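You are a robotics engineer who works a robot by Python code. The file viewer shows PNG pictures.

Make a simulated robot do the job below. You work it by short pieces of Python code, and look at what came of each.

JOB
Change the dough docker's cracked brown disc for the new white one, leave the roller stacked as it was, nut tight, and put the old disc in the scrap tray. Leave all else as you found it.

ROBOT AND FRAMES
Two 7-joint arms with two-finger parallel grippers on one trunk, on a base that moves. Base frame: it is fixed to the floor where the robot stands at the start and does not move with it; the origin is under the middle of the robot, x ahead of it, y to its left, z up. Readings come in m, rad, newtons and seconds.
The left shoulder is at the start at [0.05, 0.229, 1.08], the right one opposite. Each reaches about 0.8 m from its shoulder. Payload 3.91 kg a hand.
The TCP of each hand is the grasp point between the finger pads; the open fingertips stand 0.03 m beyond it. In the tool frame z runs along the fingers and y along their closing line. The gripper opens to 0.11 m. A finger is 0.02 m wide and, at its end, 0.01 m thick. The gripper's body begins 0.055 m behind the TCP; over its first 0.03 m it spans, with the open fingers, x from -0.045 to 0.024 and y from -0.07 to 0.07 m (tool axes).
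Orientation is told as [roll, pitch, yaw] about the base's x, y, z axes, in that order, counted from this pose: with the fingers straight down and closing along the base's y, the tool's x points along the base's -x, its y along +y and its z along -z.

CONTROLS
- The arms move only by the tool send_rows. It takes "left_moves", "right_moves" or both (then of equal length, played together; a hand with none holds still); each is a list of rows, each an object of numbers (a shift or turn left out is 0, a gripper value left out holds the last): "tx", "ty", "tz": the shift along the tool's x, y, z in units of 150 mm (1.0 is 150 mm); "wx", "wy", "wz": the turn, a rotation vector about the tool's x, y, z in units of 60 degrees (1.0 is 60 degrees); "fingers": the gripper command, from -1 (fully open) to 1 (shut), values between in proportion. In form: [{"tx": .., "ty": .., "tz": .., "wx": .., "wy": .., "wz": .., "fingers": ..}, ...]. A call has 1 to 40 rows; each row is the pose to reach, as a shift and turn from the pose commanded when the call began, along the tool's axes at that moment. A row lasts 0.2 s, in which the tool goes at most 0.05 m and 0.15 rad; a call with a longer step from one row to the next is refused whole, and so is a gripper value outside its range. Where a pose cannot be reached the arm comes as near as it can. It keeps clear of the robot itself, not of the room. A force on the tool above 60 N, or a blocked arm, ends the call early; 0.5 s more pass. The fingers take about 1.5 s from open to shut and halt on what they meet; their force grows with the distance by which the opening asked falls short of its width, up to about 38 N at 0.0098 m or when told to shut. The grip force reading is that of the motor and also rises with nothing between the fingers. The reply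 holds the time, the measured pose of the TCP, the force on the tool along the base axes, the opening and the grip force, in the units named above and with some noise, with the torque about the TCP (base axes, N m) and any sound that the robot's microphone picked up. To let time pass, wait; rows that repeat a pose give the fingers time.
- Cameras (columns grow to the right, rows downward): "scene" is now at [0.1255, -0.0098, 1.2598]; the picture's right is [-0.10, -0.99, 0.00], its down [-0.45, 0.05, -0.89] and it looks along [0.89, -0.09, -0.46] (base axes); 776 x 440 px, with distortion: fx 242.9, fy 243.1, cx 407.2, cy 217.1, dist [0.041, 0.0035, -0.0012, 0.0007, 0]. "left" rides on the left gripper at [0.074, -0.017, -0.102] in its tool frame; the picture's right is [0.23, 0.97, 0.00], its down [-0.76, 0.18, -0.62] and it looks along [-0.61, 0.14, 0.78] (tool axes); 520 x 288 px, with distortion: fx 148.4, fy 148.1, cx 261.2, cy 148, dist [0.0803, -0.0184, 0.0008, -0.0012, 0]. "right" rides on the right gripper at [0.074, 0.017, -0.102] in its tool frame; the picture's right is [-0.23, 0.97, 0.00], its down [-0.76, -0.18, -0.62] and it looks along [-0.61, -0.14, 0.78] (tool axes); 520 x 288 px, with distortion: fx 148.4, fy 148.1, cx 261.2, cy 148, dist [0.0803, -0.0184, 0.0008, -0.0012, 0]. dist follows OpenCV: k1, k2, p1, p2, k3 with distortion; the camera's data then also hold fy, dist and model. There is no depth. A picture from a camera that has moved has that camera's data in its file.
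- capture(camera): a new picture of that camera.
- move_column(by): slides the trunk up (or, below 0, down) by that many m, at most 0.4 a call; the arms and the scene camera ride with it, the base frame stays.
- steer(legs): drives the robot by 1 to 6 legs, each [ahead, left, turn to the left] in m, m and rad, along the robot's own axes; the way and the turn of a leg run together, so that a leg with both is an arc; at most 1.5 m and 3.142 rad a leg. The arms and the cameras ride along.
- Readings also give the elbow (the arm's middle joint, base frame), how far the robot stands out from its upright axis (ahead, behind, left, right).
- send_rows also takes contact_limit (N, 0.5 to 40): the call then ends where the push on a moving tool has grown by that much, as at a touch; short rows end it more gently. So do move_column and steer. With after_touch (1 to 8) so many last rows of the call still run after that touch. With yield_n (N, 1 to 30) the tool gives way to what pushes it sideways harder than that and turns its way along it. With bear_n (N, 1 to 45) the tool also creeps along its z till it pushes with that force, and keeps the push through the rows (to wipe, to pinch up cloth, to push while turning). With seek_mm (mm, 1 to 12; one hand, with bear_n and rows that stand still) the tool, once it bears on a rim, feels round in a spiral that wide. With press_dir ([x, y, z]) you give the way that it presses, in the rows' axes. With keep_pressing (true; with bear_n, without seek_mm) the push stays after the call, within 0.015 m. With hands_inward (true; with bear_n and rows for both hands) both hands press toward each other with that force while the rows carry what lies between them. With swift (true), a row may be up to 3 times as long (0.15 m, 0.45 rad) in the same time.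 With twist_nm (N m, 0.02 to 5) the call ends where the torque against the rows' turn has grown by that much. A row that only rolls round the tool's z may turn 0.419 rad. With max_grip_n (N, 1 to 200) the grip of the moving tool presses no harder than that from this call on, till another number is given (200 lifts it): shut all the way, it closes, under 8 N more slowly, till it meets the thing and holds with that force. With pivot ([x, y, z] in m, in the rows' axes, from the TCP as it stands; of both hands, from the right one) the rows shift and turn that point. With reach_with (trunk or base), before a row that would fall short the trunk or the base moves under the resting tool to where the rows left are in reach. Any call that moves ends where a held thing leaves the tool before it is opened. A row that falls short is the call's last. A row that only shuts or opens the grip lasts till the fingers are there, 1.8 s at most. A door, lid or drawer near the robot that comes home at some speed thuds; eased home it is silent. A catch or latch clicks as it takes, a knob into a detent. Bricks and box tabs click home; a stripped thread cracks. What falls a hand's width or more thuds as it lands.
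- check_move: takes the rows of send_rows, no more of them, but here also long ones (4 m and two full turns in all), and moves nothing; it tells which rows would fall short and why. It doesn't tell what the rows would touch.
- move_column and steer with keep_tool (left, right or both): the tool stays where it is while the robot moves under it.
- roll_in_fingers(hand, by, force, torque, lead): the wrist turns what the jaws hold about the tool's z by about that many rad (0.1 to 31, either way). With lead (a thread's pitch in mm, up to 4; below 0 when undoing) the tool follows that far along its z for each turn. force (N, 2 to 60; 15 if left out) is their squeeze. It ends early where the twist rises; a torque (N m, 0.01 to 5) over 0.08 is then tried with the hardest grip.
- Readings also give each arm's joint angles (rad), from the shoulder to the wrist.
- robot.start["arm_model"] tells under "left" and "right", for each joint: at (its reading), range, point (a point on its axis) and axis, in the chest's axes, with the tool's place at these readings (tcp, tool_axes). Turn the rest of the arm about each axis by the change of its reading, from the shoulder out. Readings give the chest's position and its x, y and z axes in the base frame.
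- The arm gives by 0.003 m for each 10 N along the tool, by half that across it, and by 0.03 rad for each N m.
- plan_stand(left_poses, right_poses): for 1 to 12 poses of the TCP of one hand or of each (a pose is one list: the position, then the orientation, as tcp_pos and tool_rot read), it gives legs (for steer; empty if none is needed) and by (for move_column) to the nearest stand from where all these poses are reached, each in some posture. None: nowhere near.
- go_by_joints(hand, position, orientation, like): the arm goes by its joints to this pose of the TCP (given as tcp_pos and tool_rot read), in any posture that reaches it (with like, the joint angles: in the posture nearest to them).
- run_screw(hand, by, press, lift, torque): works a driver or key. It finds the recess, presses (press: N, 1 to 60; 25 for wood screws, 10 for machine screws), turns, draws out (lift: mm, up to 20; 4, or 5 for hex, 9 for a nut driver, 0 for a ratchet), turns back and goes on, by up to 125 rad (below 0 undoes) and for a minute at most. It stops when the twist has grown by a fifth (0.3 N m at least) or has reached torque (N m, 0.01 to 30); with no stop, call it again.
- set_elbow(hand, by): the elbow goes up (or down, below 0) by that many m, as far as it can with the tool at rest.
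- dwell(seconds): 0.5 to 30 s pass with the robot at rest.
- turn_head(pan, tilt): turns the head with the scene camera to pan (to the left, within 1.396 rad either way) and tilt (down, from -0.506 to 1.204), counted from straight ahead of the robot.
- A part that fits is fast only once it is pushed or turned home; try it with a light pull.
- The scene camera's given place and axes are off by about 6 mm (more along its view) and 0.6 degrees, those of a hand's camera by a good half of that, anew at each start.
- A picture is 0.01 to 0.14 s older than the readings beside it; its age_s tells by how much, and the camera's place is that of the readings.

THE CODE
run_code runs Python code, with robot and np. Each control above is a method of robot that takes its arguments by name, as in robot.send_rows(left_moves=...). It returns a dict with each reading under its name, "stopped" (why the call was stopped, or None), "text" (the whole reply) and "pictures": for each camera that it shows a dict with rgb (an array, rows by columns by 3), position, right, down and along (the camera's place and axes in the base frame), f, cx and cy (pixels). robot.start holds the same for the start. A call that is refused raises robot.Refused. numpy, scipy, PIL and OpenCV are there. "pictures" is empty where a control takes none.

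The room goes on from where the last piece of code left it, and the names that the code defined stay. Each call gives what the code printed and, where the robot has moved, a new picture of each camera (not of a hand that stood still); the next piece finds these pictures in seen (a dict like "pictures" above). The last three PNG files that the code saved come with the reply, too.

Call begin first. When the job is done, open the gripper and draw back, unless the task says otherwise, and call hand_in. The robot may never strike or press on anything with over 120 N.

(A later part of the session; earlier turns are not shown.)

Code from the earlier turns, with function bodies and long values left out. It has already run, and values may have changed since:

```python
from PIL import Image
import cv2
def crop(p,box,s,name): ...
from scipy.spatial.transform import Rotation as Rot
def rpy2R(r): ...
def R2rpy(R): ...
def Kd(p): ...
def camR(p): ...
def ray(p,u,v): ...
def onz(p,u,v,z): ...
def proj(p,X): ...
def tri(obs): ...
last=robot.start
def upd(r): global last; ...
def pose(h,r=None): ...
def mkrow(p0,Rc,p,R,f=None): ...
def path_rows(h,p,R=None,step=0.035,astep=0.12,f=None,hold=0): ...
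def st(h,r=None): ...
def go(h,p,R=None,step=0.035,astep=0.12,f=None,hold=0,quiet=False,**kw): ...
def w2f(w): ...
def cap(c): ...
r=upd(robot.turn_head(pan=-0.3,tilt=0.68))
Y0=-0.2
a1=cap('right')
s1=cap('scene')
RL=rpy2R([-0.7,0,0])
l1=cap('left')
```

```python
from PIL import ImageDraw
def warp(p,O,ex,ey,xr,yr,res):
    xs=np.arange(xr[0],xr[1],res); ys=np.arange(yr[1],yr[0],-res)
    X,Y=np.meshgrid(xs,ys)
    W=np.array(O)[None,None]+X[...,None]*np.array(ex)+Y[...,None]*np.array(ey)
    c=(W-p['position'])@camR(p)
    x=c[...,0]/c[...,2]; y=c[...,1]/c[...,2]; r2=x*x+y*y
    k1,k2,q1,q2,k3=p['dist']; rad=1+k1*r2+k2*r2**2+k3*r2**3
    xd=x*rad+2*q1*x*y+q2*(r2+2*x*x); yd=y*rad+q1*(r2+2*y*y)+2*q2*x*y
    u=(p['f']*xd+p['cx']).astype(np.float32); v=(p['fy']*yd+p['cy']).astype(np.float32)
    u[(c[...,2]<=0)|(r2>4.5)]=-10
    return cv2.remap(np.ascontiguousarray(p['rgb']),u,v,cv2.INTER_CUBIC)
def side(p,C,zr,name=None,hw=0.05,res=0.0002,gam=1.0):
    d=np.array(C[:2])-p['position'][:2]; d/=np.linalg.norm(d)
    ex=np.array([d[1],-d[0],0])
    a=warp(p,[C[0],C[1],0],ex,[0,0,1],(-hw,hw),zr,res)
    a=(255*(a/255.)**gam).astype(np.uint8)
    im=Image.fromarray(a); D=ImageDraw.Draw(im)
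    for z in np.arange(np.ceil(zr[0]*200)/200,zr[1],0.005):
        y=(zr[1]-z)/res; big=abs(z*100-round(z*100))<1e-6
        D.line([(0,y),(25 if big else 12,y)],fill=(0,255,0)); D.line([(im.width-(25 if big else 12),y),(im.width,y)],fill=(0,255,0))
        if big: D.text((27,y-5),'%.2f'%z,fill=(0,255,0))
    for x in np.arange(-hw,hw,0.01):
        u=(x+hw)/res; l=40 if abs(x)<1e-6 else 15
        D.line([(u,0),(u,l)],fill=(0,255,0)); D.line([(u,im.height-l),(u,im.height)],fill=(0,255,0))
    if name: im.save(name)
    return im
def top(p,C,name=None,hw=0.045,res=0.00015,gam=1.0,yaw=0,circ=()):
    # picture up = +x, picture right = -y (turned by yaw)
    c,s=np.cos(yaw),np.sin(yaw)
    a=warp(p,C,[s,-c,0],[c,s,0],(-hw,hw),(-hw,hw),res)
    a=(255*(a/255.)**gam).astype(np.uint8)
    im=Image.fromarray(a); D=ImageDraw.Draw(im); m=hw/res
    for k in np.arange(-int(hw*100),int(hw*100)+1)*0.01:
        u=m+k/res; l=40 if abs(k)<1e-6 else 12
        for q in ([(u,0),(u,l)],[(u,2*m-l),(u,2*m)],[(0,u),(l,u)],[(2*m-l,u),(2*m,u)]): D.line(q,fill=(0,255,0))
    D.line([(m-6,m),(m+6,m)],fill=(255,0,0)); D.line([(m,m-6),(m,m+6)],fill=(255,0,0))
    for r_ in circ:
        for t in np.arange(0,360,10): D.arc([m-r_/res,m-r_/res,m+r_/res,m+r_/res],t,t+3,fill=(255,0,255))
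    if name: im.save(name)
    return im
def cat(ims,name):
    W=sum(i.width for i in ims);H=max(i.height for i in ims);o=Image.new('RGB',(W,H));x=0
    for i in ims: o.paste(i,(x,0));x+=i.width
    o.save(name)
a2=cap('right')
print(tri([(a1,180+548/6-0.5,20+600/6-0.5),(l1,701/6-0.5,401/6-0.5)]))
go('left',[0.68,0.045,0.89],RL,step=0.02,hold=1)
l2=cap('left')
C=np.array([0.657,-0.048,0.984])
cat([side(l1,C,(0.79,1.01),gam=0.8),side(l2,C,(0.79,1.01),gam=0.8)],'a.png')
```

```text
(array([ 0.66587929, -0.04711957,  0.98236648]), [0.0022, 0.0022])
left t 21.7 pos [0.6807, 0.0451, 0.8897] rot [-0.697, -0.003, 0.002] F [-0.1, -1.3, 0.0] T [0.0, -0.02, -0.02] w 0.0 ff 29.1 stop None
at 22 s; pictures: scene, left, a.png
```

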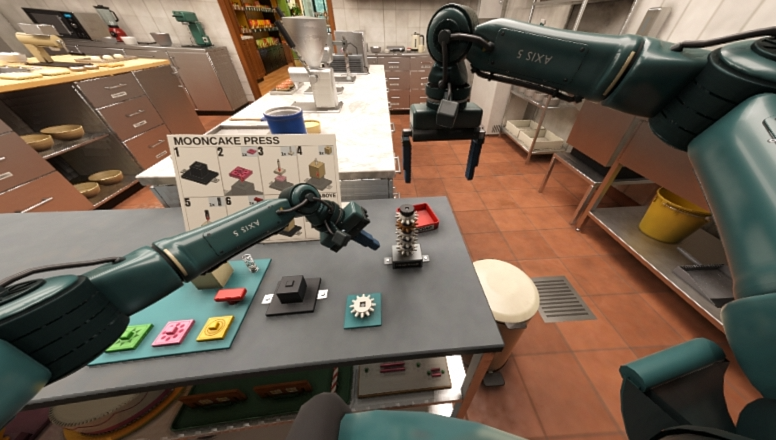

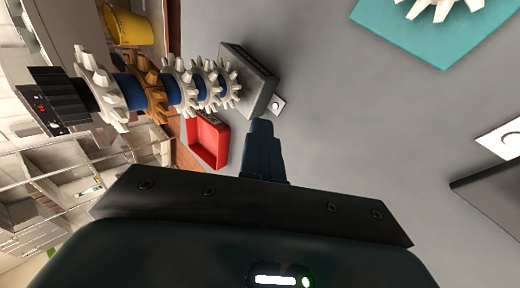

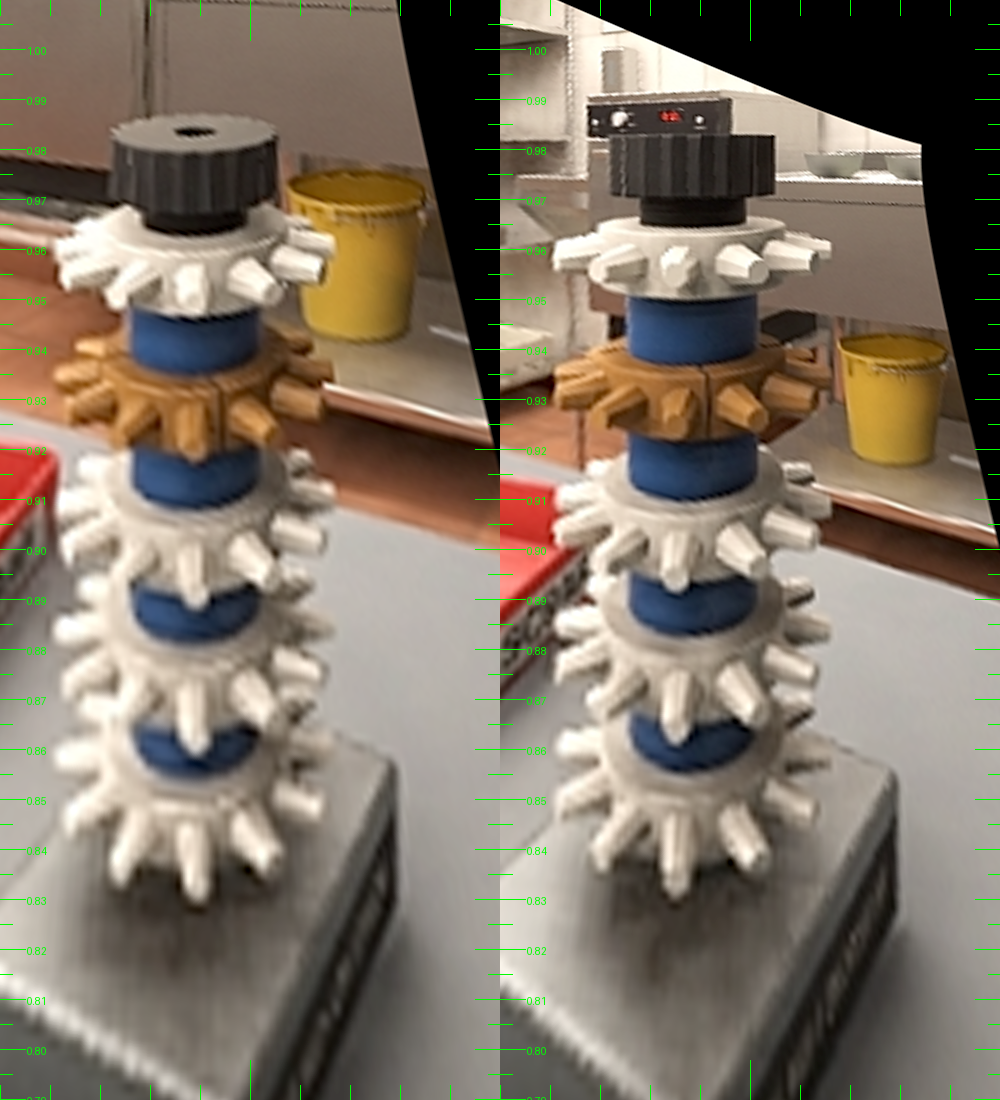

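```python
go('left',[0.68,0.11,0.90],RL,step=0.02,hold=1)
l3=cap('left')
cal=[]
for (x,y,z,yaw) in [(0.665,-0.048,1.04,0.5),(0.665,-0.048,1.04,-0.2),(0.70,-0.048,1.04,-0.2),(0.68,-0.10,1.04,-0.2),(0.68,0.0,1.05,-0.2),(0.665,-0.048,1.12,-0.2),(0.665,-0.048,1.04,-1.0),(0.665,-0.048,1.04,-1.8),(0.665,-0.048,1.04,-2.6),(0.665,-0.048,1.04,-3.3)]:
    go('right',[x,y,z],rpy2R([0,0,yaw]),hold=2)
    r=robot.capture(camera='right'); cal.append((r['pictures']['right'],pose('right',r) if 'right_tcp_pos' in r else pose('right')))
print(r.keys())
C=np.array([0.665,-0.048,0.983])
ims=[top(p,C,hw=0.03,res=0.0002) for p,_ in cal]
cat(ims[:5],'a.png');cat(ims[5:],'b.png')
```

```text
left t 23.1 pos [0.6798, 0.1121, 0.9002] rot [-0.703, 0.004, -0.004] F [-0.3, 0.6, 0.0] T [-0.02, 0.02, -0.01] w 0.0 ff 29.7 stop None
right t 24.8 pos [0.6661, -0.0485, 1.0418] rot [-0.004, 0.0, 0.499] F [0.3, 0.3, 0.8] T [-0.02, 0.01, 0.02] w 0.1099 ff 0.2 stop None
right t 26.5 pos [0.6643, -0.0482, 1.0383] rot [-0.001, -0.001, -0.201] F [0.3, -0.6, 0.2] T [0.01, -0.03, 0.04] w 0.1099 ff 0.0 stop None
right t 27.4 pos [0.7013, -0.0477, 1.0399] rot [-0.001, 0.001, -0.2] F [-0.3, 0.5, 0.0] T [0.01, -0.01, -0.03] w 0.1099 ff 0.1 stop None
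right t 28.3 pos [0.6791, -0.101, 1.039] rot [0.002, -0.002, -0.198] F [-1.7, -0.2, 0.0] T [-0.02, 0.0, -0.03] w 0.1099 ff 0.1 stop None
right t 29.5 pos [0.6806, -0.0005, 1.0529] rot [0.002, -0.002, -0.2] F [-0.1, -0.1, 1.4] T [0.01, -0.02, 0.0] w 0.1099 ff 0.1 stop None
right t 30.7 pos [0.666, -0.0477, 1.1195] rot [0.002, -0.002, -0.2] F [-0.3, 0.3, -0.2] T [0.02, -0.02, -0.03] w 0.1099 ff 0.0 stop None
right t 32.6 pos [0.6651, -0.0469, 1.0383] rot [-0.003, -0.004, -1.005] F [-0.3, -0.3, -0.7] T [-0.02, 0.05, -0.01] w 0.1099 ff 0.1 stop None
right t 34.5 pos [0.664, -0.0484, 1.0404] rot [-0.004, -0.003, -1.799] F [0.2, 0.3, 0.5] T [-0.01, 0.02, 0.0] w 0.1099 ff 0.0 stop None
right t 36.4 pos [0.665, -0.0479, 1.0392] rot [-0.006, -0.001, -2.6] F [-0.8, -0.1, -0.6] T [0.0, 0.0, 0.02] w 0.1099 ff 0.1 stop None
right t 38.2 pos [0.6638, -0.0492, 1.0404] rot [-0.001, 0.005, 2.981] F [-0.3, -1.0, -1.3] T [0.01, -0.02, 0.01] w 0.1099 ff 0.0 stop None
dict_keys(['stopped', 'text', 'taken', 'pictures'])
at 38 s; pictures: scene, right, left, a.png, b.png
```

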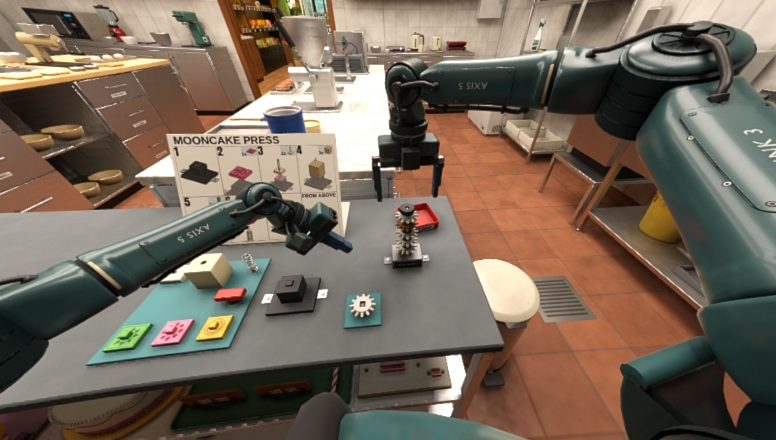

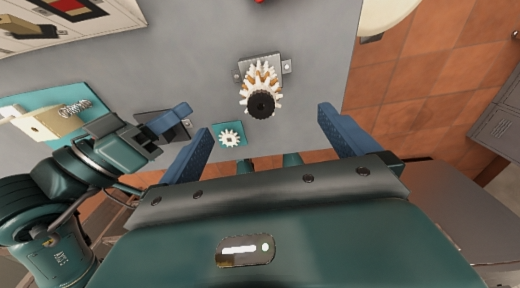

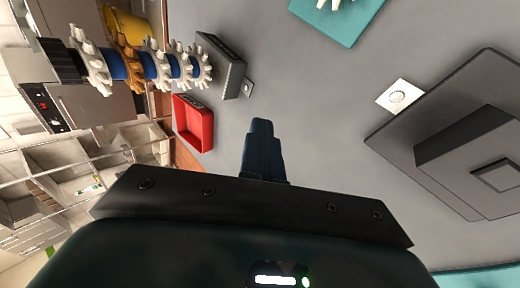

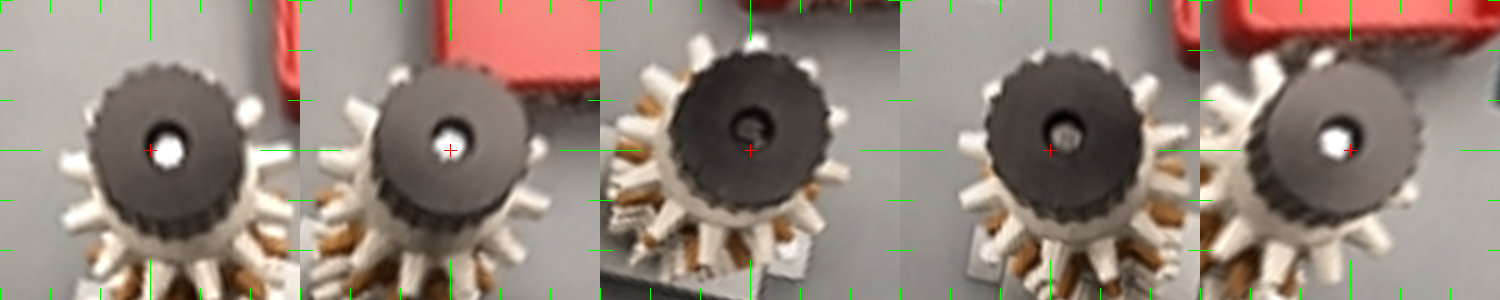

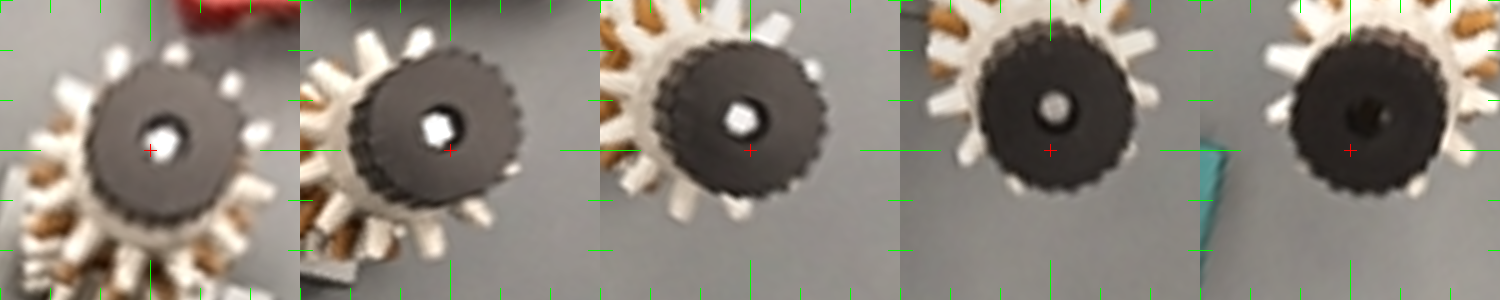

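```python
from scipy.optimize import least_squares
hole=[(168,144),(452,139),(752,127),(1064,131),(1340,137),(165,138),(443,126),(747,119),(1056,112),(1368,118)]
stud=[(169,151),(450,145),(750,132),(1066,137),(1335,143),(162,144),(437,130),(741,118),(1055,106),None]
def fromtop(p,C,u,v,hw,res):
    return proj(p,np.array(C)+np.array([hw-v*res,hw-u*res,0]))
obs=[]
for i,(p,_) in enumerate(cal):
    obs.append((i,0,fromtop(p,C,hole[i][0]%300,hole[i][1],0.03,0.0002)))
    if stud[i]: obs.append((i,1,fromtop(p,C,stud[i][0]%300,stud[i][1],0.03,0.0002)))
def fix(p,x):
    q=dict(p); Rc=camR(p); q['position']=p['position']+Rc@x[:3]
    R2=Rc@Rot.from_rotvec(x[3:6]).as_matrix(); q['right'],q['down'],q['along']=R2.T
    return q
def res(x):
    o=[]
    for i,k,uv in obs:
        X=np.array([x[6],x[7],x[8+k]]); o+=list((proj(fix(cal[i][0],x),X)-uv)/0.4)
    return np.r_[o,x[:3]/0.003,x[3:6]/0.006]
s=least_squares(res,np.r_[np.zeros(6),0.667,-0.048,0.983,0.98],x_scale=0.001)
print(np.round(s.x,4)); print(np.round(s.fun[:-6].reshape(-1,2)*0.4,2).T); print(np.sqrt(np.diag(np.linalg.inv(s.jac.T@s.jac))).round(4))
XR=s.x[:6].copy()
ims=[top(fix(p,XR),[s.x[6],s.x[7],0.835],hw=0.075,res=0.0005) for p,_ in cal]
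cat(ims[:5],'a.png');cat(ims[5:],'b.png')
```

```text
[-0.0029 -0.0013 -0.0013 -0.0048  0.0144 -0.0012  0.67   -0.0502  0.9748
  0.9714]
[[ 0.63  0.48 -0.14 -0.06 -0.12  0.17 -0.56 -0.52 -0.29  0.04  0.79  0.74
  -0.75 -0.52  0.14  0.33  0.32  0.08 -0.27]
 [ 0.69  0.62  0.02 -0.21 -0.46 -0.29 -0.23 -0.18  0.31  0.3  -0.12  0.07
   0.2   0.09  0.14 -0.07  0.06 -0.07 -0.65]]
[0.0008 0.0019 0.0024 0.0039 0.004  0.0035 0.0001 0.0001 0.0031 0.0031]
at 38 s; pictures: a.png, b.png
```

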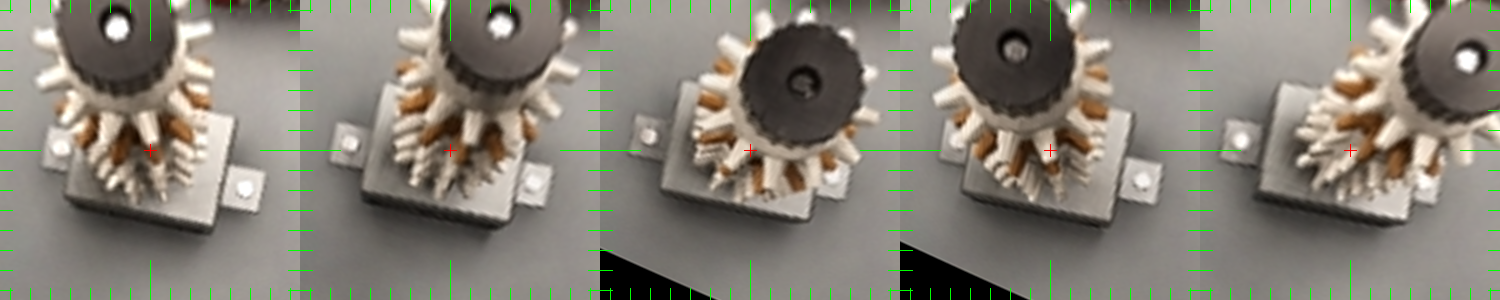

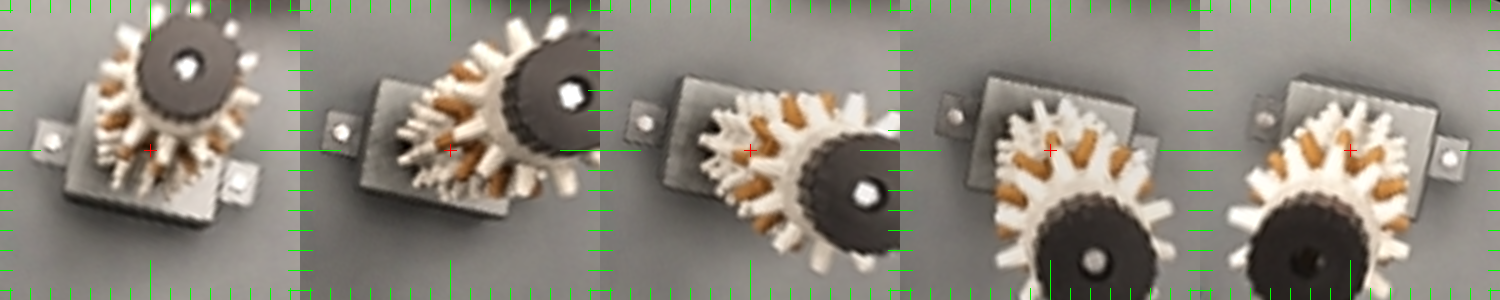

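```python
Cb=[s.x[6],s.x[7],0.835]
bl={0:(61,147),1:(351,144),2:(649,135),4:(1241,141),5:(52,141),6:(341,132),7:(645,123),8:(955,117),9:(1265,119)}
br={0:(244,188),1:(535,184),3:(1142,182),5:(240,182),9:(1450,159)}
obs2=list(obs)
for k,dd in ((2,bl),(3,br)):
    for i,(u,v) in dd.items(): obs2.append((i,k,fromtop(fix(cal[i][0],XR),Cb,u%300,v,0.075,0.0005)))
def res(x):
    o=[]
    pts=[[x[6],x[7],x[8]],[x[6],x[7],x[9]],[x[10],x[11],x[14]],[x[12],x[13],x[14]]]
    for i,k,uv in obs2: o+=list((proj(fix(cal[i][0],x),pts[k])-uv)/0.4)
    return np.r_[o,x[:3]/0.003,x[3:6]/0.006]
s=least_squares(res,np.r_[np.zeros(6),0.667,-0.048,0.983,0.98,0.68,0,0.66,-0.1,0.805],x_scale=0.001)
print(np.round(s.x,4)); print(np.round(s.fun[:-6].reshape(-1,2)*0.4,2).T); print(np.sqrt(np.diag(np.linalg.inv(s.jac.T@s.jac))).round(4))
XR=s.x[:6].copy()
p,(tp,tR)=cal[1]
print(tR.T@(p['position']-tp), (tR.T@camR(p)).T)
# fingertip overlay
def overlay(p,pts,box,sc,name):
    im=Image.fromarray(p['rgb']).crop(box); im=im.resize((im.width*sc,im.height*sc),Image.BICUBIC); D=ImageDraw.Draw(im)
    for X in pts:
        u,v=proj(p,X); u=(u+0.5-box[0])*sc; v=(v+0.5-box[1])*sc
        D.ellipse([u-3,v-3,u+3,v+3],outline=(255,0,0))
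    im.save(name)
pts=[tp+tR@np.array([a,b,0.03]) for a in(-0.01,0.01) for b in (-0.065,-0.055,0.055,0.065)]
overlay(fix(p,XR),pts,(150,80,400,200),6,'a.png')
```

```text
[-1.900e-03 -1.200e-03 -1.200e-03 -4.200e-03  9.600e-03 -5.200e-03
  6.700e-01 -5.030e-02  9.748e-01  9.715e-01  6.811e-01  7.000e-04
  6.584e-01 -1.013e-01  8.022e-01]
[[ 0.61  0.48 -0.19 -0.09 -0.17  0.15 -0.51 -0.45 -0.25  0.1   1.07  1.03
  -0.77 -0.52  0.19  0.39  0.4   0.18 -0.18  0.05  0.22 -0.47  0.04  0.73
  -0.87 -0.05 -0.04 -0.13 -0.26  0.02 -0.65  0.58 -0.17]
 [ 0.65  0.58  0.02 -0.21 -0.52 -0.36 -0.19 -0.15  0.2   0.2  -0.1   0.09
   0.24  0.14  0.2  -0.02  0.09 -0.05 -0.68  0.44 -0.02 -0.41  0.19 -0.13
   0.38  0.03 -0.31 -0.27  0.31 -0.33  0.34 -0.35  0.17]]
[0.0004 0.0019 0.0024 0.0029 0.0024 0.0027 0.0001 0.0001 0.0031 0.0031
 0.0003 0.0004 0.0004 0.0005 0.0041]
[ 0.07187763  0.01707482 -0.10058905] [[-2.27770203e-01  9.73779811e-01  2.53991257e-04]
 [-7.61335698e-01 -1.77917380e-01 -6.23461371e-01]
 [-6.07089736e-01 -1.42134448e-01  7.81850006e-01]]
at 38 s; pictures: a.png
```

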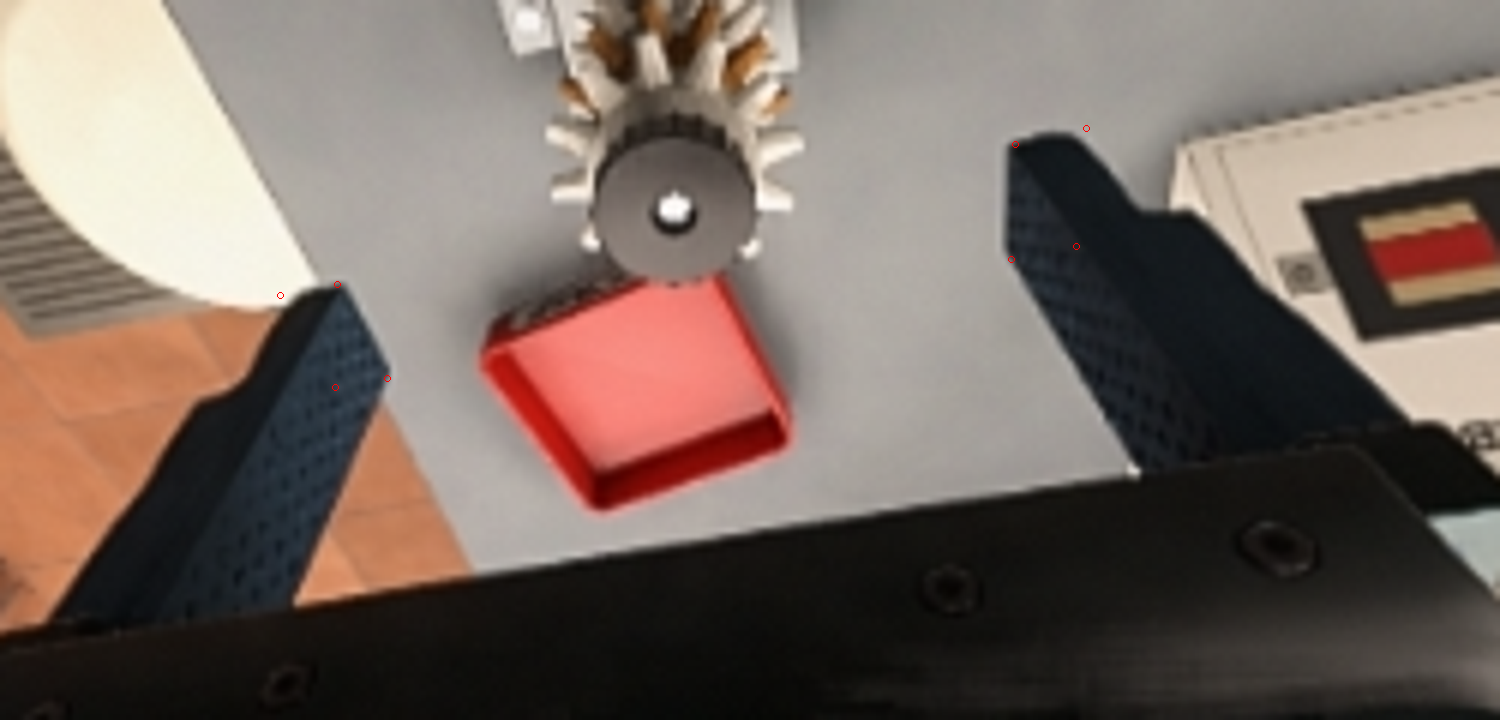

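```python
for p,(tp,tR) in cal:
    print((tR.T@(p['position']-tp)).round(4), Rot.from_matrix((tR.T@camR(p))@(cal[0][1][1].T@camR(cal[0][0])).T).as_rotvec().round(4), (p['position']-tp-tR@np.array([0.074,0.017,-0.102])).round(4),p['age_s'])
for i in range(4):
    r=upd(robot.dwell(seconds=0.5)); st('right'); p=cap('right'); print(p['position'])
print(robot.capture(camera='right')['text'])
```

```text
[ 0.075   0.0169 -0.1024] [ 0.  0. -0.] [-0.0008 -0.0006  0.0004] 0.089
[ 0.0719  0.0171 -0.1006] [-0.0007 -0.0016 -0.0005] [ 0.0021 -0.0004 -0.0014] 0.096
[ 0.0733  0.017  -0.1019] [-0.0036 -0.0007 -0.0012] [ 0.0007 -0.0001 -0.0001] 0.1
[ 0.0725  0.0183 -0.1029] [ 0.0002 -0.0011 -0.0022] [0.0018 0.0009 0.0009] 0.07
[ 0.0734  0.017  -0.1019] [ 0.0022 -0.0012 -0.0015] [ 0.0006 -0.0001 -0.0001] 0.091
[ 0.0741  0.0153 -0.1013] [ 0.0017 -0.0009 -0.0008] [-0.0004 -0.0016 -0.0007] 0.08
[ 0.0727  0.0174 -0.1021] [-0.0016  0.0017 -0.0016] [ 0.0011 -0.0009  0.0001] 0.087
[ 0.0736  0.0171 -0.102 ] [-0.0004 -0.      0.    ] [ 0.     -0.0004 -0.    ] 0.095
[ 0.0734  0.0175 -0.1027] [ 0.0006 -0.0043 -0.0013] [-0.0003 -0.0007  0.0007] 0.069
[ 0.0734  0.017  -0.1015] [-0.0001 -0.0035 -0.004 ] [-0.0006  0.0001 -0.0006] 0.076
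right t 38.7 pos [0.6639, -0.0491, 1.0405] rot [-0.001, 0.005, 2.983] F [-0.1, -0.7, 0.2] T [0.02, 0.01, 0.02] w 0.1099 ff 0.1 stop None
[ 0.7331 -0.0775  1.1424]
right t 39.2 pos [0.6638, -0.0491, 1.0405] rot [-0.001, 0.005, 2.983] F [0.9, 0.6, 0.8] T [-0.02, 0.01, 0.0] w 0.1099 ff 0.1 stop None
[ 0.733  -0.0774  1.1423]
right t 39.7 pos [0.6638, -0.0491, 1.0404] rot [-0.001, 0.005, 2.983] F [-0.2, 0.5, 0.4] T [0.01, 0.0, 0.0] w 0.1099 ff 0.0 stop None
[ 0.7331 -0.0775  1.1423]
right t 40.2 pos [0.6639, -0.0492, 1.0405] rot [-0.001, 0.005, 2.983] F [-0.7, -0.3, 0.4] T [-0.01, 0.0, 0.0] w 0.1099 ff 0.0 stop None
[ 0.7331 -0.0775  1.1423]
taken
at 40 s; pictures: scene
```

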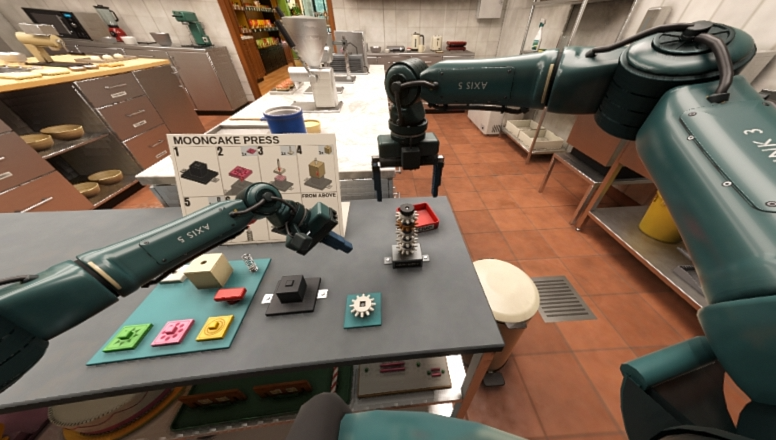

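```python
Rm=np.mean([tR.T@camR(p) for p,(tp,tR) in cal],0); U,_,Vt=np.linalg.svd(Rm); Rm=U@Vt
tm=np.mean([tR.T@(p['position']-tp) for p,(tp,tR) in cal],0)
def fromtcp(p,tp,tR,a=1.0):
    q=dict(p); q['position']=(1-a)*p['position']+a*(tp+tR@tm)
    R1=camR(p); R2=tR@Rm; R=R1@Rot.from_rotvec(a*Rot.from_matrix(R1.T@R2).as_rotvec()).as_matrix()
    q['right'],q['down'],q['along']=R.T; return q
for a in (-1,-0.5,0,0.5,1,1.5):
    cs=[fromtcp(p,tp,tR,a) for p,(tp,tR) in cal]
    def res(x):
        o=[]
        pts=[[x[6],x[7],x[8]],[x[6],x[7],x[9]],[x[10],x[11],x[14]],[x[12],x[13],x[14]]]
        for i,k,uv in obs2: o+=list((proj(fix(cs[i],x),pts[k])-uv)/0.4)
        return np.r_[o,x[:3]/0.003,x[3:6]/0.006]
    s_=least_squares(res,np.r_[np.zeros(6),0.667,-0.048,0.983,0.98,0.68,0,0.66,-0.1,0.805],x_scale=0.001)
    print(a,np.std(s_.fun[:-6])*0.4,np.round(s_.x,4).tolist())
```

```text
-1 0.857090336804588 [-0.0037, 0.0002, -0.0032, -0.0081, 0.0201, -0.0131, 0.6699, -0.0504, 0.9788, 0.9754, 0.6802, 0.0001, 0.6588, -0.1011, 0.8106]
-0.5 0.6140158379675467 [-0.0027, -0.0006, -0.002, -0.0061, 0.0148, -0.0092, 0.67, -0.0504, 0.9766, 0.9732, 0.6806, 0.0004, 0.6586, -0.1012, 0.8062]
0 0.3952671147456582 [-0.0019, -0.0012, -0.0012, -0.0042, 0.0096, -0.0052, 0.67, -0.0503, 0.9748, 0.9715, 0.6811, 0.0007, 0.6584, -0.1013, 0.8022]
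0.5 0.270019871174918 [-0.001, -0.0015, -0.0009, -0.0025, 0.0045, -0.0012, 0.67, -0.0502, 0.9736, 0.9702, 0.6815, 0.001, 0.6581, -0.1015, 0.7986]
1 0.3554504553288587 [-0.0001, -0.0014, -0.0011, -0.0009, -0.0005, 0.0028, 0.67, -0.0501, 0.9727, 0.9694, 0.6819, 0.0013, 0.6579, -0.1016, 0.7955]
1.5 0.5608285627953532 [0.0007, -0.0011, -0.0017, 0.0005, -0.0054, 0.0067, 0.67, -0.05, 0.9723, 0.969, 0.6824, 0.0016, 0.6577, -0.1018, 0.7926]
at 40 s; pictures: none, as the robot has not moved
```

```python
XR=np.array([-0.001,-0.0015,-0.0009,-0.0025,0.0045,-0.0012])
AX=np.array([0.670,-0.0502])
def capR():
    p=cap('right'); tp,tR=pose('right'); return fix(fromtcp(p,tp,tR,0.5),XR)
go('right',[0.665,-0.048,1.05],rpy2R([0,0,-1.7]))
go('right',[0.60,-0.048,1.06],rpy2R([0,0,-0.2]))
go('left',[0.66,0.22,1.02],RL)
go('right',[0.56,0.08,1.0],rpy2R([0,0,-0.2]))
go('right',[0.565,0.08,0.89],rpy2R([0,0,-0.2]),hold=2)
n1=capR()
go('right',[0.61,0.085,0.89],rpy2R([0,0,-0.2]),hold=2)
n2=capR()
go('right',[0.50,0.07,0.865],rpy2R([0,0,-0.2]),hold=2)
n3=capR()
CN=[0.56,0.083,0.82]
cat([top(n,CN,hw=0.05,res=0.0002,gam=1.5) for n in (n1,n2,n3)],'a.png')
```

```text
right t 43.5 pos [0.6651, -0.0473, 1.0491] rot [0.002, 0.001, -1.695] F [-0.1, -0.1, -1.5] T [0.03, -0.03, -0.01] w 0.1099 ff 0.1 stop None
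right t 46.4 pos [0.6005, -0.0462, 1.0597] rot [-0.003, -0.001, -0.199] F [-0.9, 0.1, -0.1] T [-0.01, 0.02, 0.0] w 0.1099 ff 0.0 stop None
left t 47.8 pos [0.6607, 0.2205, 1.0209] rot [-0.704, 0.001, -0.002] F [0.2, -0.3, 0.1] T [0.01, 0.07, -0.01] w 0.0 ff 28.7 stop None
right t 49.2 pos [0.5601, 0.0799, 1.0001] rot [0.002, 0.0, -0.195] F [-0.7, -0.5, 0.5] T [0.0, 0.02, -0.01] w 0.1099 ff 0.1 stop None
right t 50.4 pos [0.5636, 0.0758, 0.89] rot [0.0, 0.003, -0.203] F [0.2, 0.0, 0.2] T [-0.05, 0.0, -0.01] w 0.1099 ff 0.1 stop None
right t 51.4 pos [0.61, 0.086, 0.8902] rot [-0.001, -0.004, -0.195] F [0.2, 0.7, 0.1] T [-0.01, 0.02, 0.01] w 0.1099 ff 0.1 stop None
right t 52.7 pos [0.5019, 0.0718, 0.8662] rot [0.002, 0.002, -0.207] F [1.0, 0.6, 0.6] T [0.02, -0.02, 0.01] w 0.1099 ff 0.0 stop None
at 53 s; pictures: scene, right, left, a.png
```

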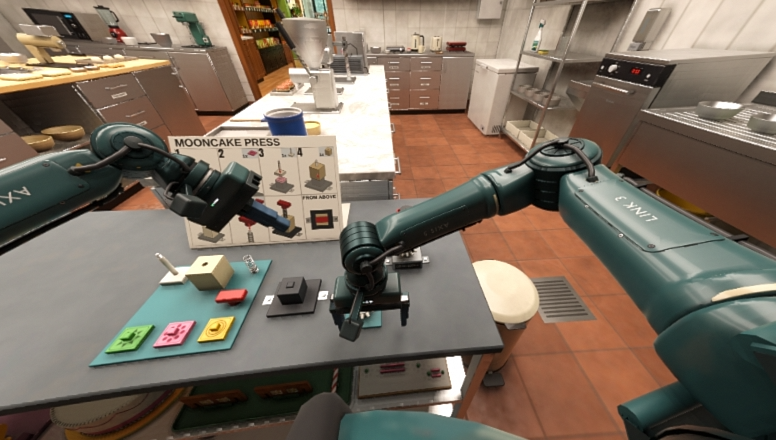

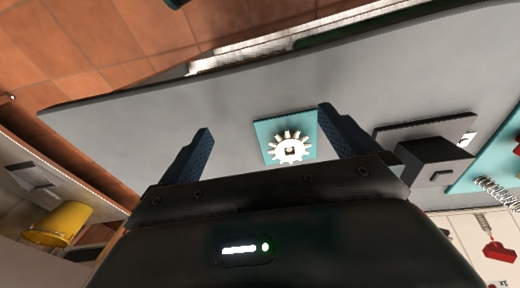

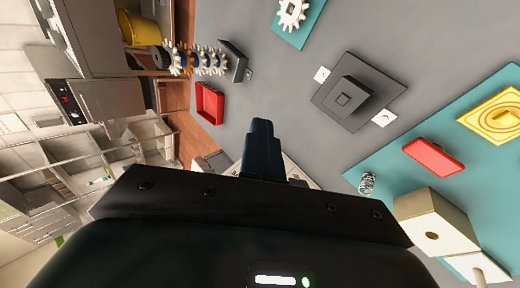

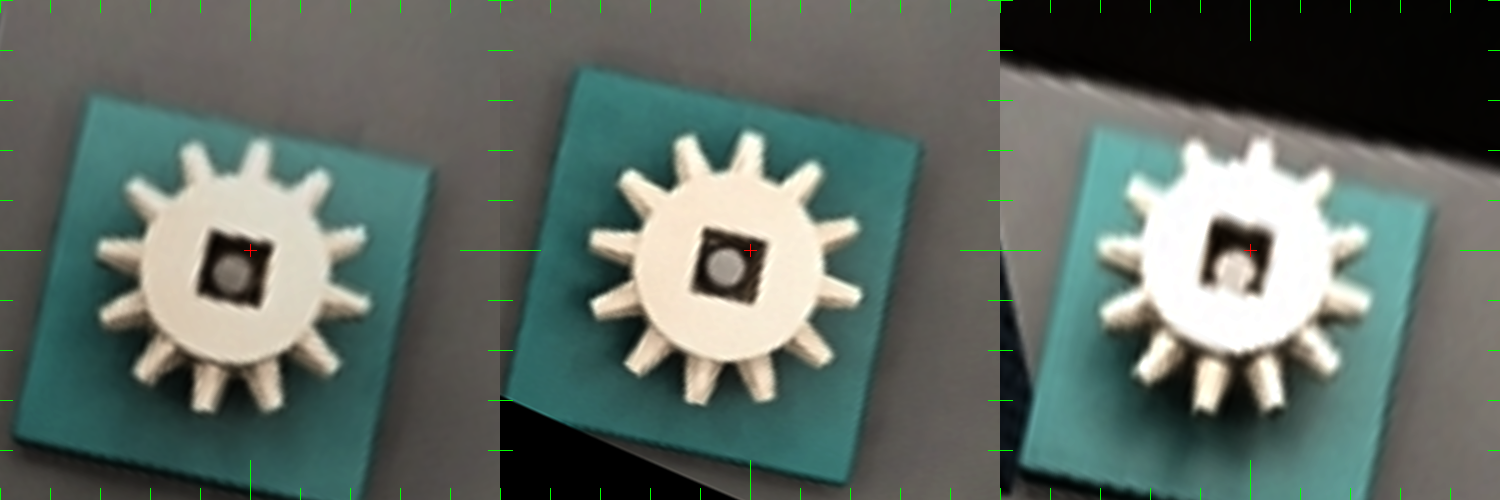

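```python
def goto(h,p,R=None,tol=0.0005,n=3,**kw):
    R=pose(h)[1] if R is None else R
    go(h,p,R,hold=1,quiet=True,**kw)
    for i in range(n):
        q,Q=pose(h)
        if last['stopped'] or (np.linalg.norm(q-np.array(p))<tol and np.linalg.norm(Rot.from_matrix(Q.T@R).as_rotvec())<0.004): break
        go(h,p,R,hold=1,quiet=True)
    st(h)
def rel(h,d,step=0.01,hold=0,quiet=False,**kw):
    p,R=pose(h); return go(h,p+np.array(d,float),R,step=step,hold=hold,quiet=quiet,**kw)
def grip(h,f,n=1,**kw):
    r=upd(robot.send_rows(**{h+'_moves':[{'fingers':float(f)}]*n},**kw)); st(h); return r
RD=rpy2R([0,0,-0.2])
go('right',[0.51,0.06,0.90],RD)
go('right',[0.535,-0.04,0.89],RD,f=1)
goto('right',[0.535,-0.04,0.845],RD)
r=rel('right',[0,0,-0.03],step=0.002,contact_limit=3); print(r['text'][:400])
r=upd(robot.dwell(seconds=0.6)); st('right')
rel('right',[0,0,0.03])
```

```text
right t 53.7 pos [0.5093, 0.0614, 0.9011] rot [-0.003, 0.0, -0.197] F [0.2, -0.3, 0.5] T [0.0, 0.01, 0.0] w 0.1099 ff 0.0 stop None
right t 55.0 pos [0.5338, -0.0419, 0.8904] rot [0.004, 0.001, -0.203] F [-0.2, -0.1, 0.7] T [-0.04, -0.01, 0.02] w 0.0234 ff 0.1 stop None
right t 57.7 pos [0.5359, -0.0405, 0.8436] rot [-0.005, 0.002, -0.201] F [0.0, 0.1, -0.1] T [-0.06, 0.02, -0.01] w 0.0 ff 27.1 stop None
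right t 60.2 pos [0.5342, -0.0387, 0.8301] rot [-0.005, 0.002, -0.201] F [-0.4, -0.1, 1.1] T [0.03, -0.01, -0.04] w 0.0 ff 27.0 stop stopped in row 10 (right hand): the force on the tool changed by as much as was asked; the commanded pose now lies on the row's line, as far along as the tool got
time: 60.2
left_tcp_pos: [0.6603, 0.2189, 1.0208]
left_tool_rot: [-0.702, 0.001, -0.002]
left_contact_force: [0.4, 0.5, -0.5]
left_ft_torque: [-0.04, 0.01, -0.01]
left_gripper_width: 0.0
left_finger_force: 29.2
left_joint angles: [1.412, 0.7, -1.292, 1.449, -1.178, 1.269, -2.463]
left_elbow: [0.4236, 0.5238, 1.1209]
right_tcp_pos: [0.5342, -0.0387, 0.8301]
right_tool_rot: [-0.005, 0.002, -0.201]
r
right t 60.8 pos [0.5343, -0.0387, 0.8301] rot [-0.005, 0.002, -0.201] F [-1.0, 0.1, 0.3] T [0.02, -0.03, -0.01] w 0.0 ff 27.0 stop None
right t 62.1 pos [0.5341, -0.0398, 0.8613] rot [-0.003, 0.002, -0.201] F [0.4, -0.2, 1.0] T [-0.03, 0.01, 0.01] w 0.0 ff 26.7 stop None
at 62 s; pictures: scene, right
```

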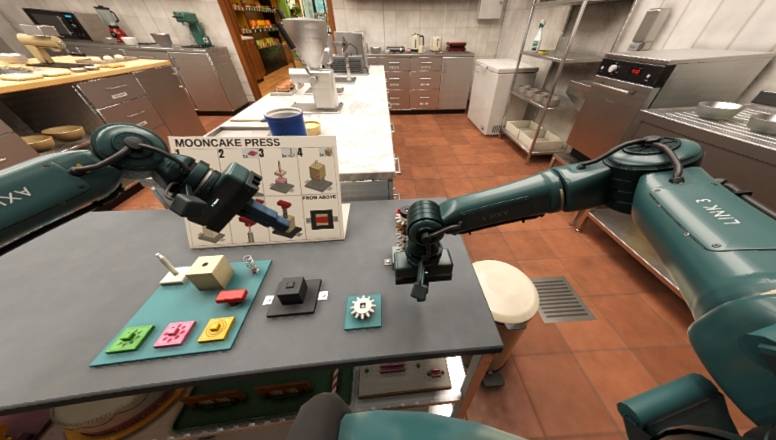

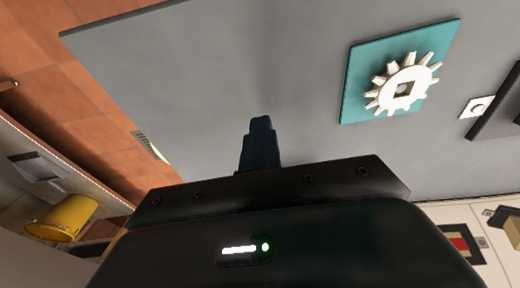

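```python
go('right',[0.535,-0.04,1.05],RD)
go('right',[0.67,-0.05,1.04],RD,hold=2)
def raw(h,d,hold=1):
    p,R=pose(h); row=mkrow(p,R,p+np.array(d),R)
    r=upd(robot.send_rows(**{h+'_moves':[row]*(1+hold)})); q=pose(h)[0]
    print(d,'moved',((q-p)*1000).round(1),last[h+'_tool_rot'])
for d in ([0,0,0],[0,0,0],[0.001,0,0],[0.001,0,0],[-0.001,0,0],[-0.001,0,0],[0,0.001,0],[0,0.001,0],[0,-0.001,0],[0,-0.001,0],[0,0,-0.001],[0,0,-0.001],[0,0,-0.005],[0,0,-0.005]): raw('right',d)
```

```text
right t 63.8 pos [0.5364, -0.0392, 1.0497] rot [-0.001, 0.001, -0.195] F [0.0, 1.6, -0.3] T [0.0, -0.01, 0.0] w 0.0 ff 27.0 stop None
right t 65.2 pos [0.669, -0.0498, 1.0402] rot [-0.004, 0.001, -0.201] F [0.1, -0.4, -0.7] T [-0.02, 0.02, 0.02] w 0.0 ff 26.7 stop None
[0, 0, 0] moved [0.1 0.1 0. ] [-0.004, -0.001, -0.201]
[0, 0, 0] moved [-0.1  0.   0.1] [-0.004, -0.001, -0.201]
[0.001, 0, 0] moved [-0.5 -0.3 -0.5] [-0.004, -0.001, -0.203]
[0.001, 0, 0] moved [ 2.   0.8 -0.5] [-0.004, -0.001, -0.203]
[-0.001, 0, 0] moved [-1.1  0.1  0.9] [-0.004, -0.001, -0.201]
[-0.001, 0, 0] moved [-0.6 -0.7 -1.4] [-0.004, -0.001, -0.201]
[0, 0.001, 0] moved [0.6 2.2 0.6] [-0.004, -0.001, -0.201]
[0, 0.001, 0] moved [0.1 0.7 0.5] [-0.004, -0.001, -0.201]
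[0, -0.001, 0] moved [-0.4 -2.2 -1.6] [-0.004, -0.001, -0.201]
[0, -0.001, 0] moved [ 0.8 -1.7  1. ] [-0.004, -0.001, -0.201]
[0, 0, -0.001] moved [-1.4  0.  -0.7] [-0.004, -0.001, -0.201]
[0, 0, -0.001] moved [ 0.8  1.5 -1.2] [-0.004, -0.001, -0.201]
[0, 0, -0.005] moved [-0.3 -0.6 -5.6] [-0.004, -0.001, -0.201]
[0, 0, -0.005] moved [-0.9 -0.1 -4.7] [-0.004, -0.001, -0.201]
at 73 s; pictures: scene, right
```

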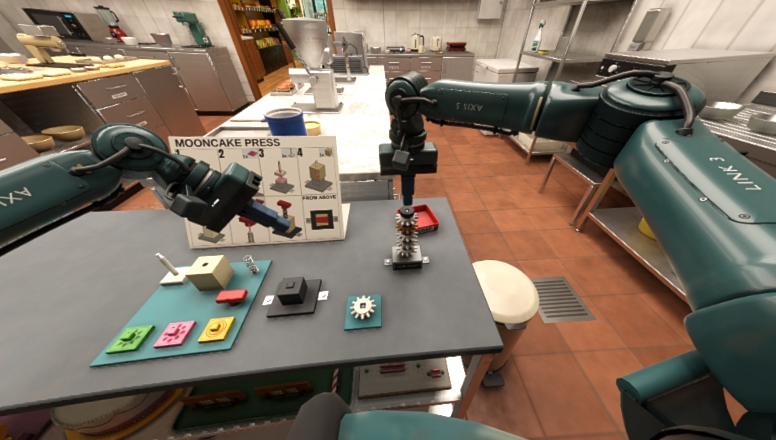

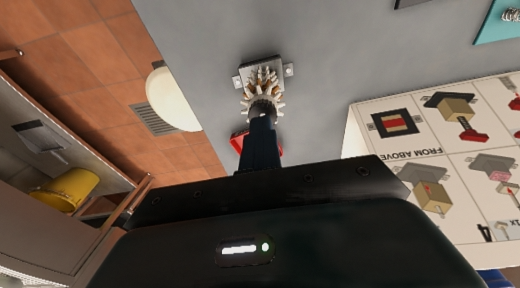

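```python
go('left',[0.68,0.11,0.92],RL,hold=1)
def shift(a,b,box):
    A=cv2.cvtColor(a['rgb'],cv2.COLOR_RGB2GRAY).astype(np.float32); B=cv2.cvtColor(b['rgb'],cv2.COLOR_RGB2GRAY).astype(np.float32)
    T=A[box[1]:box[3],box[0]:box[2]]
    M=np.array([[1,0,box[0]],[0,1,box[1]]],np.float32)
    _,M=cv2.findTransformECC(T,B,M,cv2.MOTION_TRANSLATION,(3,100,1e-6),None,3)
    return M[:,2]-np.array(box[:2])
ref=cap('right'); p0=pose('right')[0]; cum=np.zeros(3)
for d in ([0.001,0,0],[-0.001,0,0],[0,0.001,0],[0,-0.001,0],[0.001,0,0],[-0.001,0,0],[0,0.001,0],[0,-0.001,0],[0,0,0.002],[0,0,-0.002]):
    p,R=pose('right'); row=mkrow(p,R,p+np.array(d),R)
    upd(robot.send_rows(right_moves=[row]*2)); cum+=d
    b=cap('right')
    print('cmd',(cum*1000).round(1),'read',((pose('right')[0]-p0)*1000).round(1),'cam',((b['position']-ref['position'])*1000).round(1),'px',shift(ref,b,(240,84,288,112)).round(2))
```

```text
left t 74.0 pos [0.6788, 0.1102, 0.9192] rot [-0.704, 0.001, -0.004] F [0.7, -1.0, -0.9] T [0.02, -0.02, 0.02] w 0.0 ff 29.5 stop None
cmd [1. 0. 0.] read [ 1.4 -2.  -0.6] cam [ 0.2  0.1 -1.4] px [-0.02 -0.47]
cmd [0. 0. 0.] read [-0.4  0.1  0.2] cam [-0.7 -0.9  0.3] px [-0.03 -0.03]
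cmd [0. 1. 0.] read [-0.3  0.8  1.2] cam [-0.4  0.8 -0.8] px [-0.35  0.53]
cmd [0. 0. 0.] read [ 1.8 -0.6 -0.4] cam [-0.9  0.7 -0.7] px [-0.43  0.24]
cmd [1. 0. 0.] read [ 0.9 -0.4  0.4] cam [-0.3  1.6  0.4] px [ 0.02 -0.88]
cmd [0. 0. 0.] read [ 0.3 -1.4  0. ] cam [-1.   0.9 -0.4] px [-0.14 -0.07]
cmd [0. 1. 0.] read [1.  0.6 0.3] cam [ 0.6  0.9 -0.3] px [-0.51 -0.21]
cmd [0. 0. 0.] read [ 1.3 -1.2 -0.5] cam [-0.6  0.2  0.3] px [-0.21 -0.05]
cmd [0. 0. 2.] read [ 0.  -0.3  1.2] cam [-0.8  0.9  1.6] px [-0.01 -0.35]
cmd [0. 0. 0.] read [1.1 0.2 0.9] cam [ 0.2 -0.3 -0.1] px [-0.1  -0.02]
at 79 s; pictures: scene, left
```

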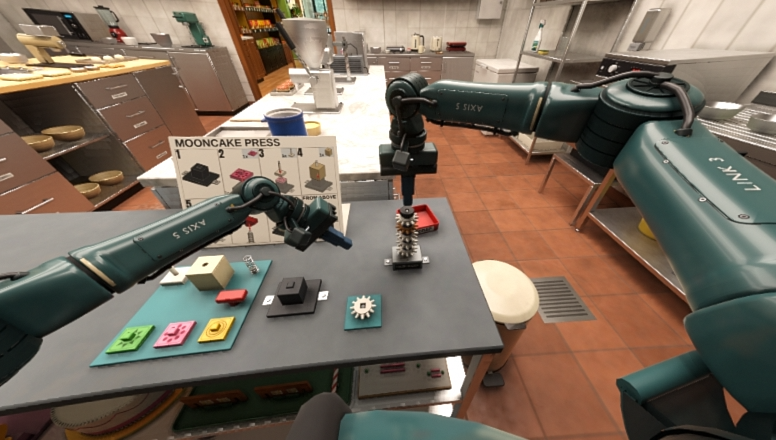

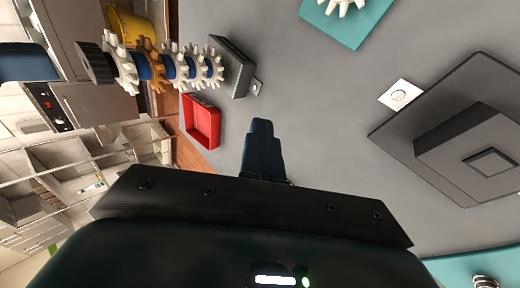

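```python
CMD={}
def reset(h):
    p,R=pose(h); CMD[h]=dict(p=p,R=R,P=np.eye(3)*0.0007**2,vr=0.003**2)
def fuse(h,pos=True,rot=True):
    c=CMD[h]; p,R=pose(h)
    if np.linalg.norm(last[h+'_contact_force'])>3.5: return
    if pos:
        if np.linalg.norm(p-c['p'])>0.0035: print('  !big gap',((p-c['p'])*1000).round(1)); c['P']=c['P']+np.eye(3)*0.003**2
        K=c['P']@np.linalg.inv(c['P']+np.eye(3)*0.0007**2); c['p']=c['p']+K@(p-c['p']); c['P']=(np.eye(3)-K)@c['P']
    if rot:
        e=Rot.from_matrix(c['R'].T@R).as_rotvec()
        if np.linalg.norm(e)>0.018: print('  !big rot gap',e.round(3)); c['vr']+=0.02**2
        k=c['vr']/(c['vr']+0.003**2); c['R']=c['R']@Rot.from_rotvec(k*e).as_matrix(); c['vr']*=(1-k)
def cst(h):
    c=CMD[h]; print('   cmd',c['p'].round(4),R2rpy(c['R']).round(3))
def mv(h,p=None,R=None,step=0.035,astep=0.12,f=None,hold=1,quiet=False,**kw):
    c=CMD[h]; p0,Rc=c['p'],c['R']
    p=p0.copy() if p is None else np.array(p,float); R=Rc if R is None else R
    rv=Rot.from_matrix(Rc.T@R).as_rotvec(); L=np.linalg.norm(p-p0)
    n=int(max(1,np.ceil(L/step),np.ceil(np.linalg.norm(rv)/astep)))
    rows=[mkrow(p0,Rc,p0+(p-p0)*i/n,Rc@Rot.from_rotvec(rv*i/n).as_matrix(),f) for i in range(1,n+1)]
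    rows+=[rows[-1]]*hold
    r=upd(robot.send_rows(**{h+'_moves':rows},**kw))
    if r['stopped'] or 'bear_n' in kw or 'yield_n' in kw:
        q,Q=pose(h)
        if 'row\'s line' in str(r['stopped']) and L>1e-4 and np.linalg.norm(rv)<0.02:
            u=(p-p0)/L; c['p']=p0+u*((q-p0)@u); c['P']=c['P']+np.outer(u,u)*0.0007**2; c['R']=R
        else: reset(h)
    else:
        c['p'],c['R']=p,R; c['P']=c['P']+np.eye(3)*(0.0001**2+(0.002*L)**2); c['vr']+=(0.001*np.linalg.norm(rv))**2+0.0002**2
        fuse(h,L>0.0005,np.linalg.norm(rv)>0.002)
    if not quiet: st(h); cst(h)
    snd=[l for l in r['text'].split('\n') if any(w in l.lower() for w in('sound','heard','click','thud','short'))]
    if snd: print('  >>',snd)
    return r
def dm(h,d,**kw): return mv(h,CMD[h]['p']+np.array(d,float),**kw)
def capR():
    p=cap('right'); c=CMD['right']; return fix(fromtcp(p,c['p'],c['R'],0.85),XR)
reset('right');reset('left')
for z,yw in ((1.04,-0.1),(1.03,-0.3),(1.035,-0.15),(1.025,-0.25),(1.02,-0.2)): mv('right',[0.670,-0.0502,z],rpy2R([0,0,yw]),quiet=True)
cst('right')
dm('right',[0,0,-0.03],step=0.002,contact_limit=3,hold=0)
l4=cap('left')
dm('right',[0,0,0.015])
CA=[AX[0],AX[1],0]
cat([side(l4,CA,(0.90,1.03),gam=0.7,res=0.00015)],'a.png')
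```

```text
cmd [ 0.6701 -0.0503  1.0198] [ 0.  -0.  -0.2]
right t 85.4 pos [0.6697, -0.0506, 1.0091] rot [0.0, -0.002, -0.2] F [-0.2, -0.6, 0.3] T [0.01, 0.03, 0.0] w 0.0 ff 26.5 stop stopped in row 8 (right hand): the force on the tool changed by as much as was asked; the commanded pose now lies on the row's line, as far along as the tool got
   cmd [ 0.6701 -0.0503  1.0091] [ 0.  -0.  -0.2]
right t 85.9 pos [0.6701, -0.0507, 1.0239] rot [0.001, -0.004, -0.2] F [0.3, -0.2, 0.6] T [-0.01, 0.03, 0.0] w 0.0 ff 27.0 stop None
   cmd [ 0.6701 -0.0504  1.024 ] [ 0.  -0.  -0.2]
at 86 s; pictures: scene, a.png
```

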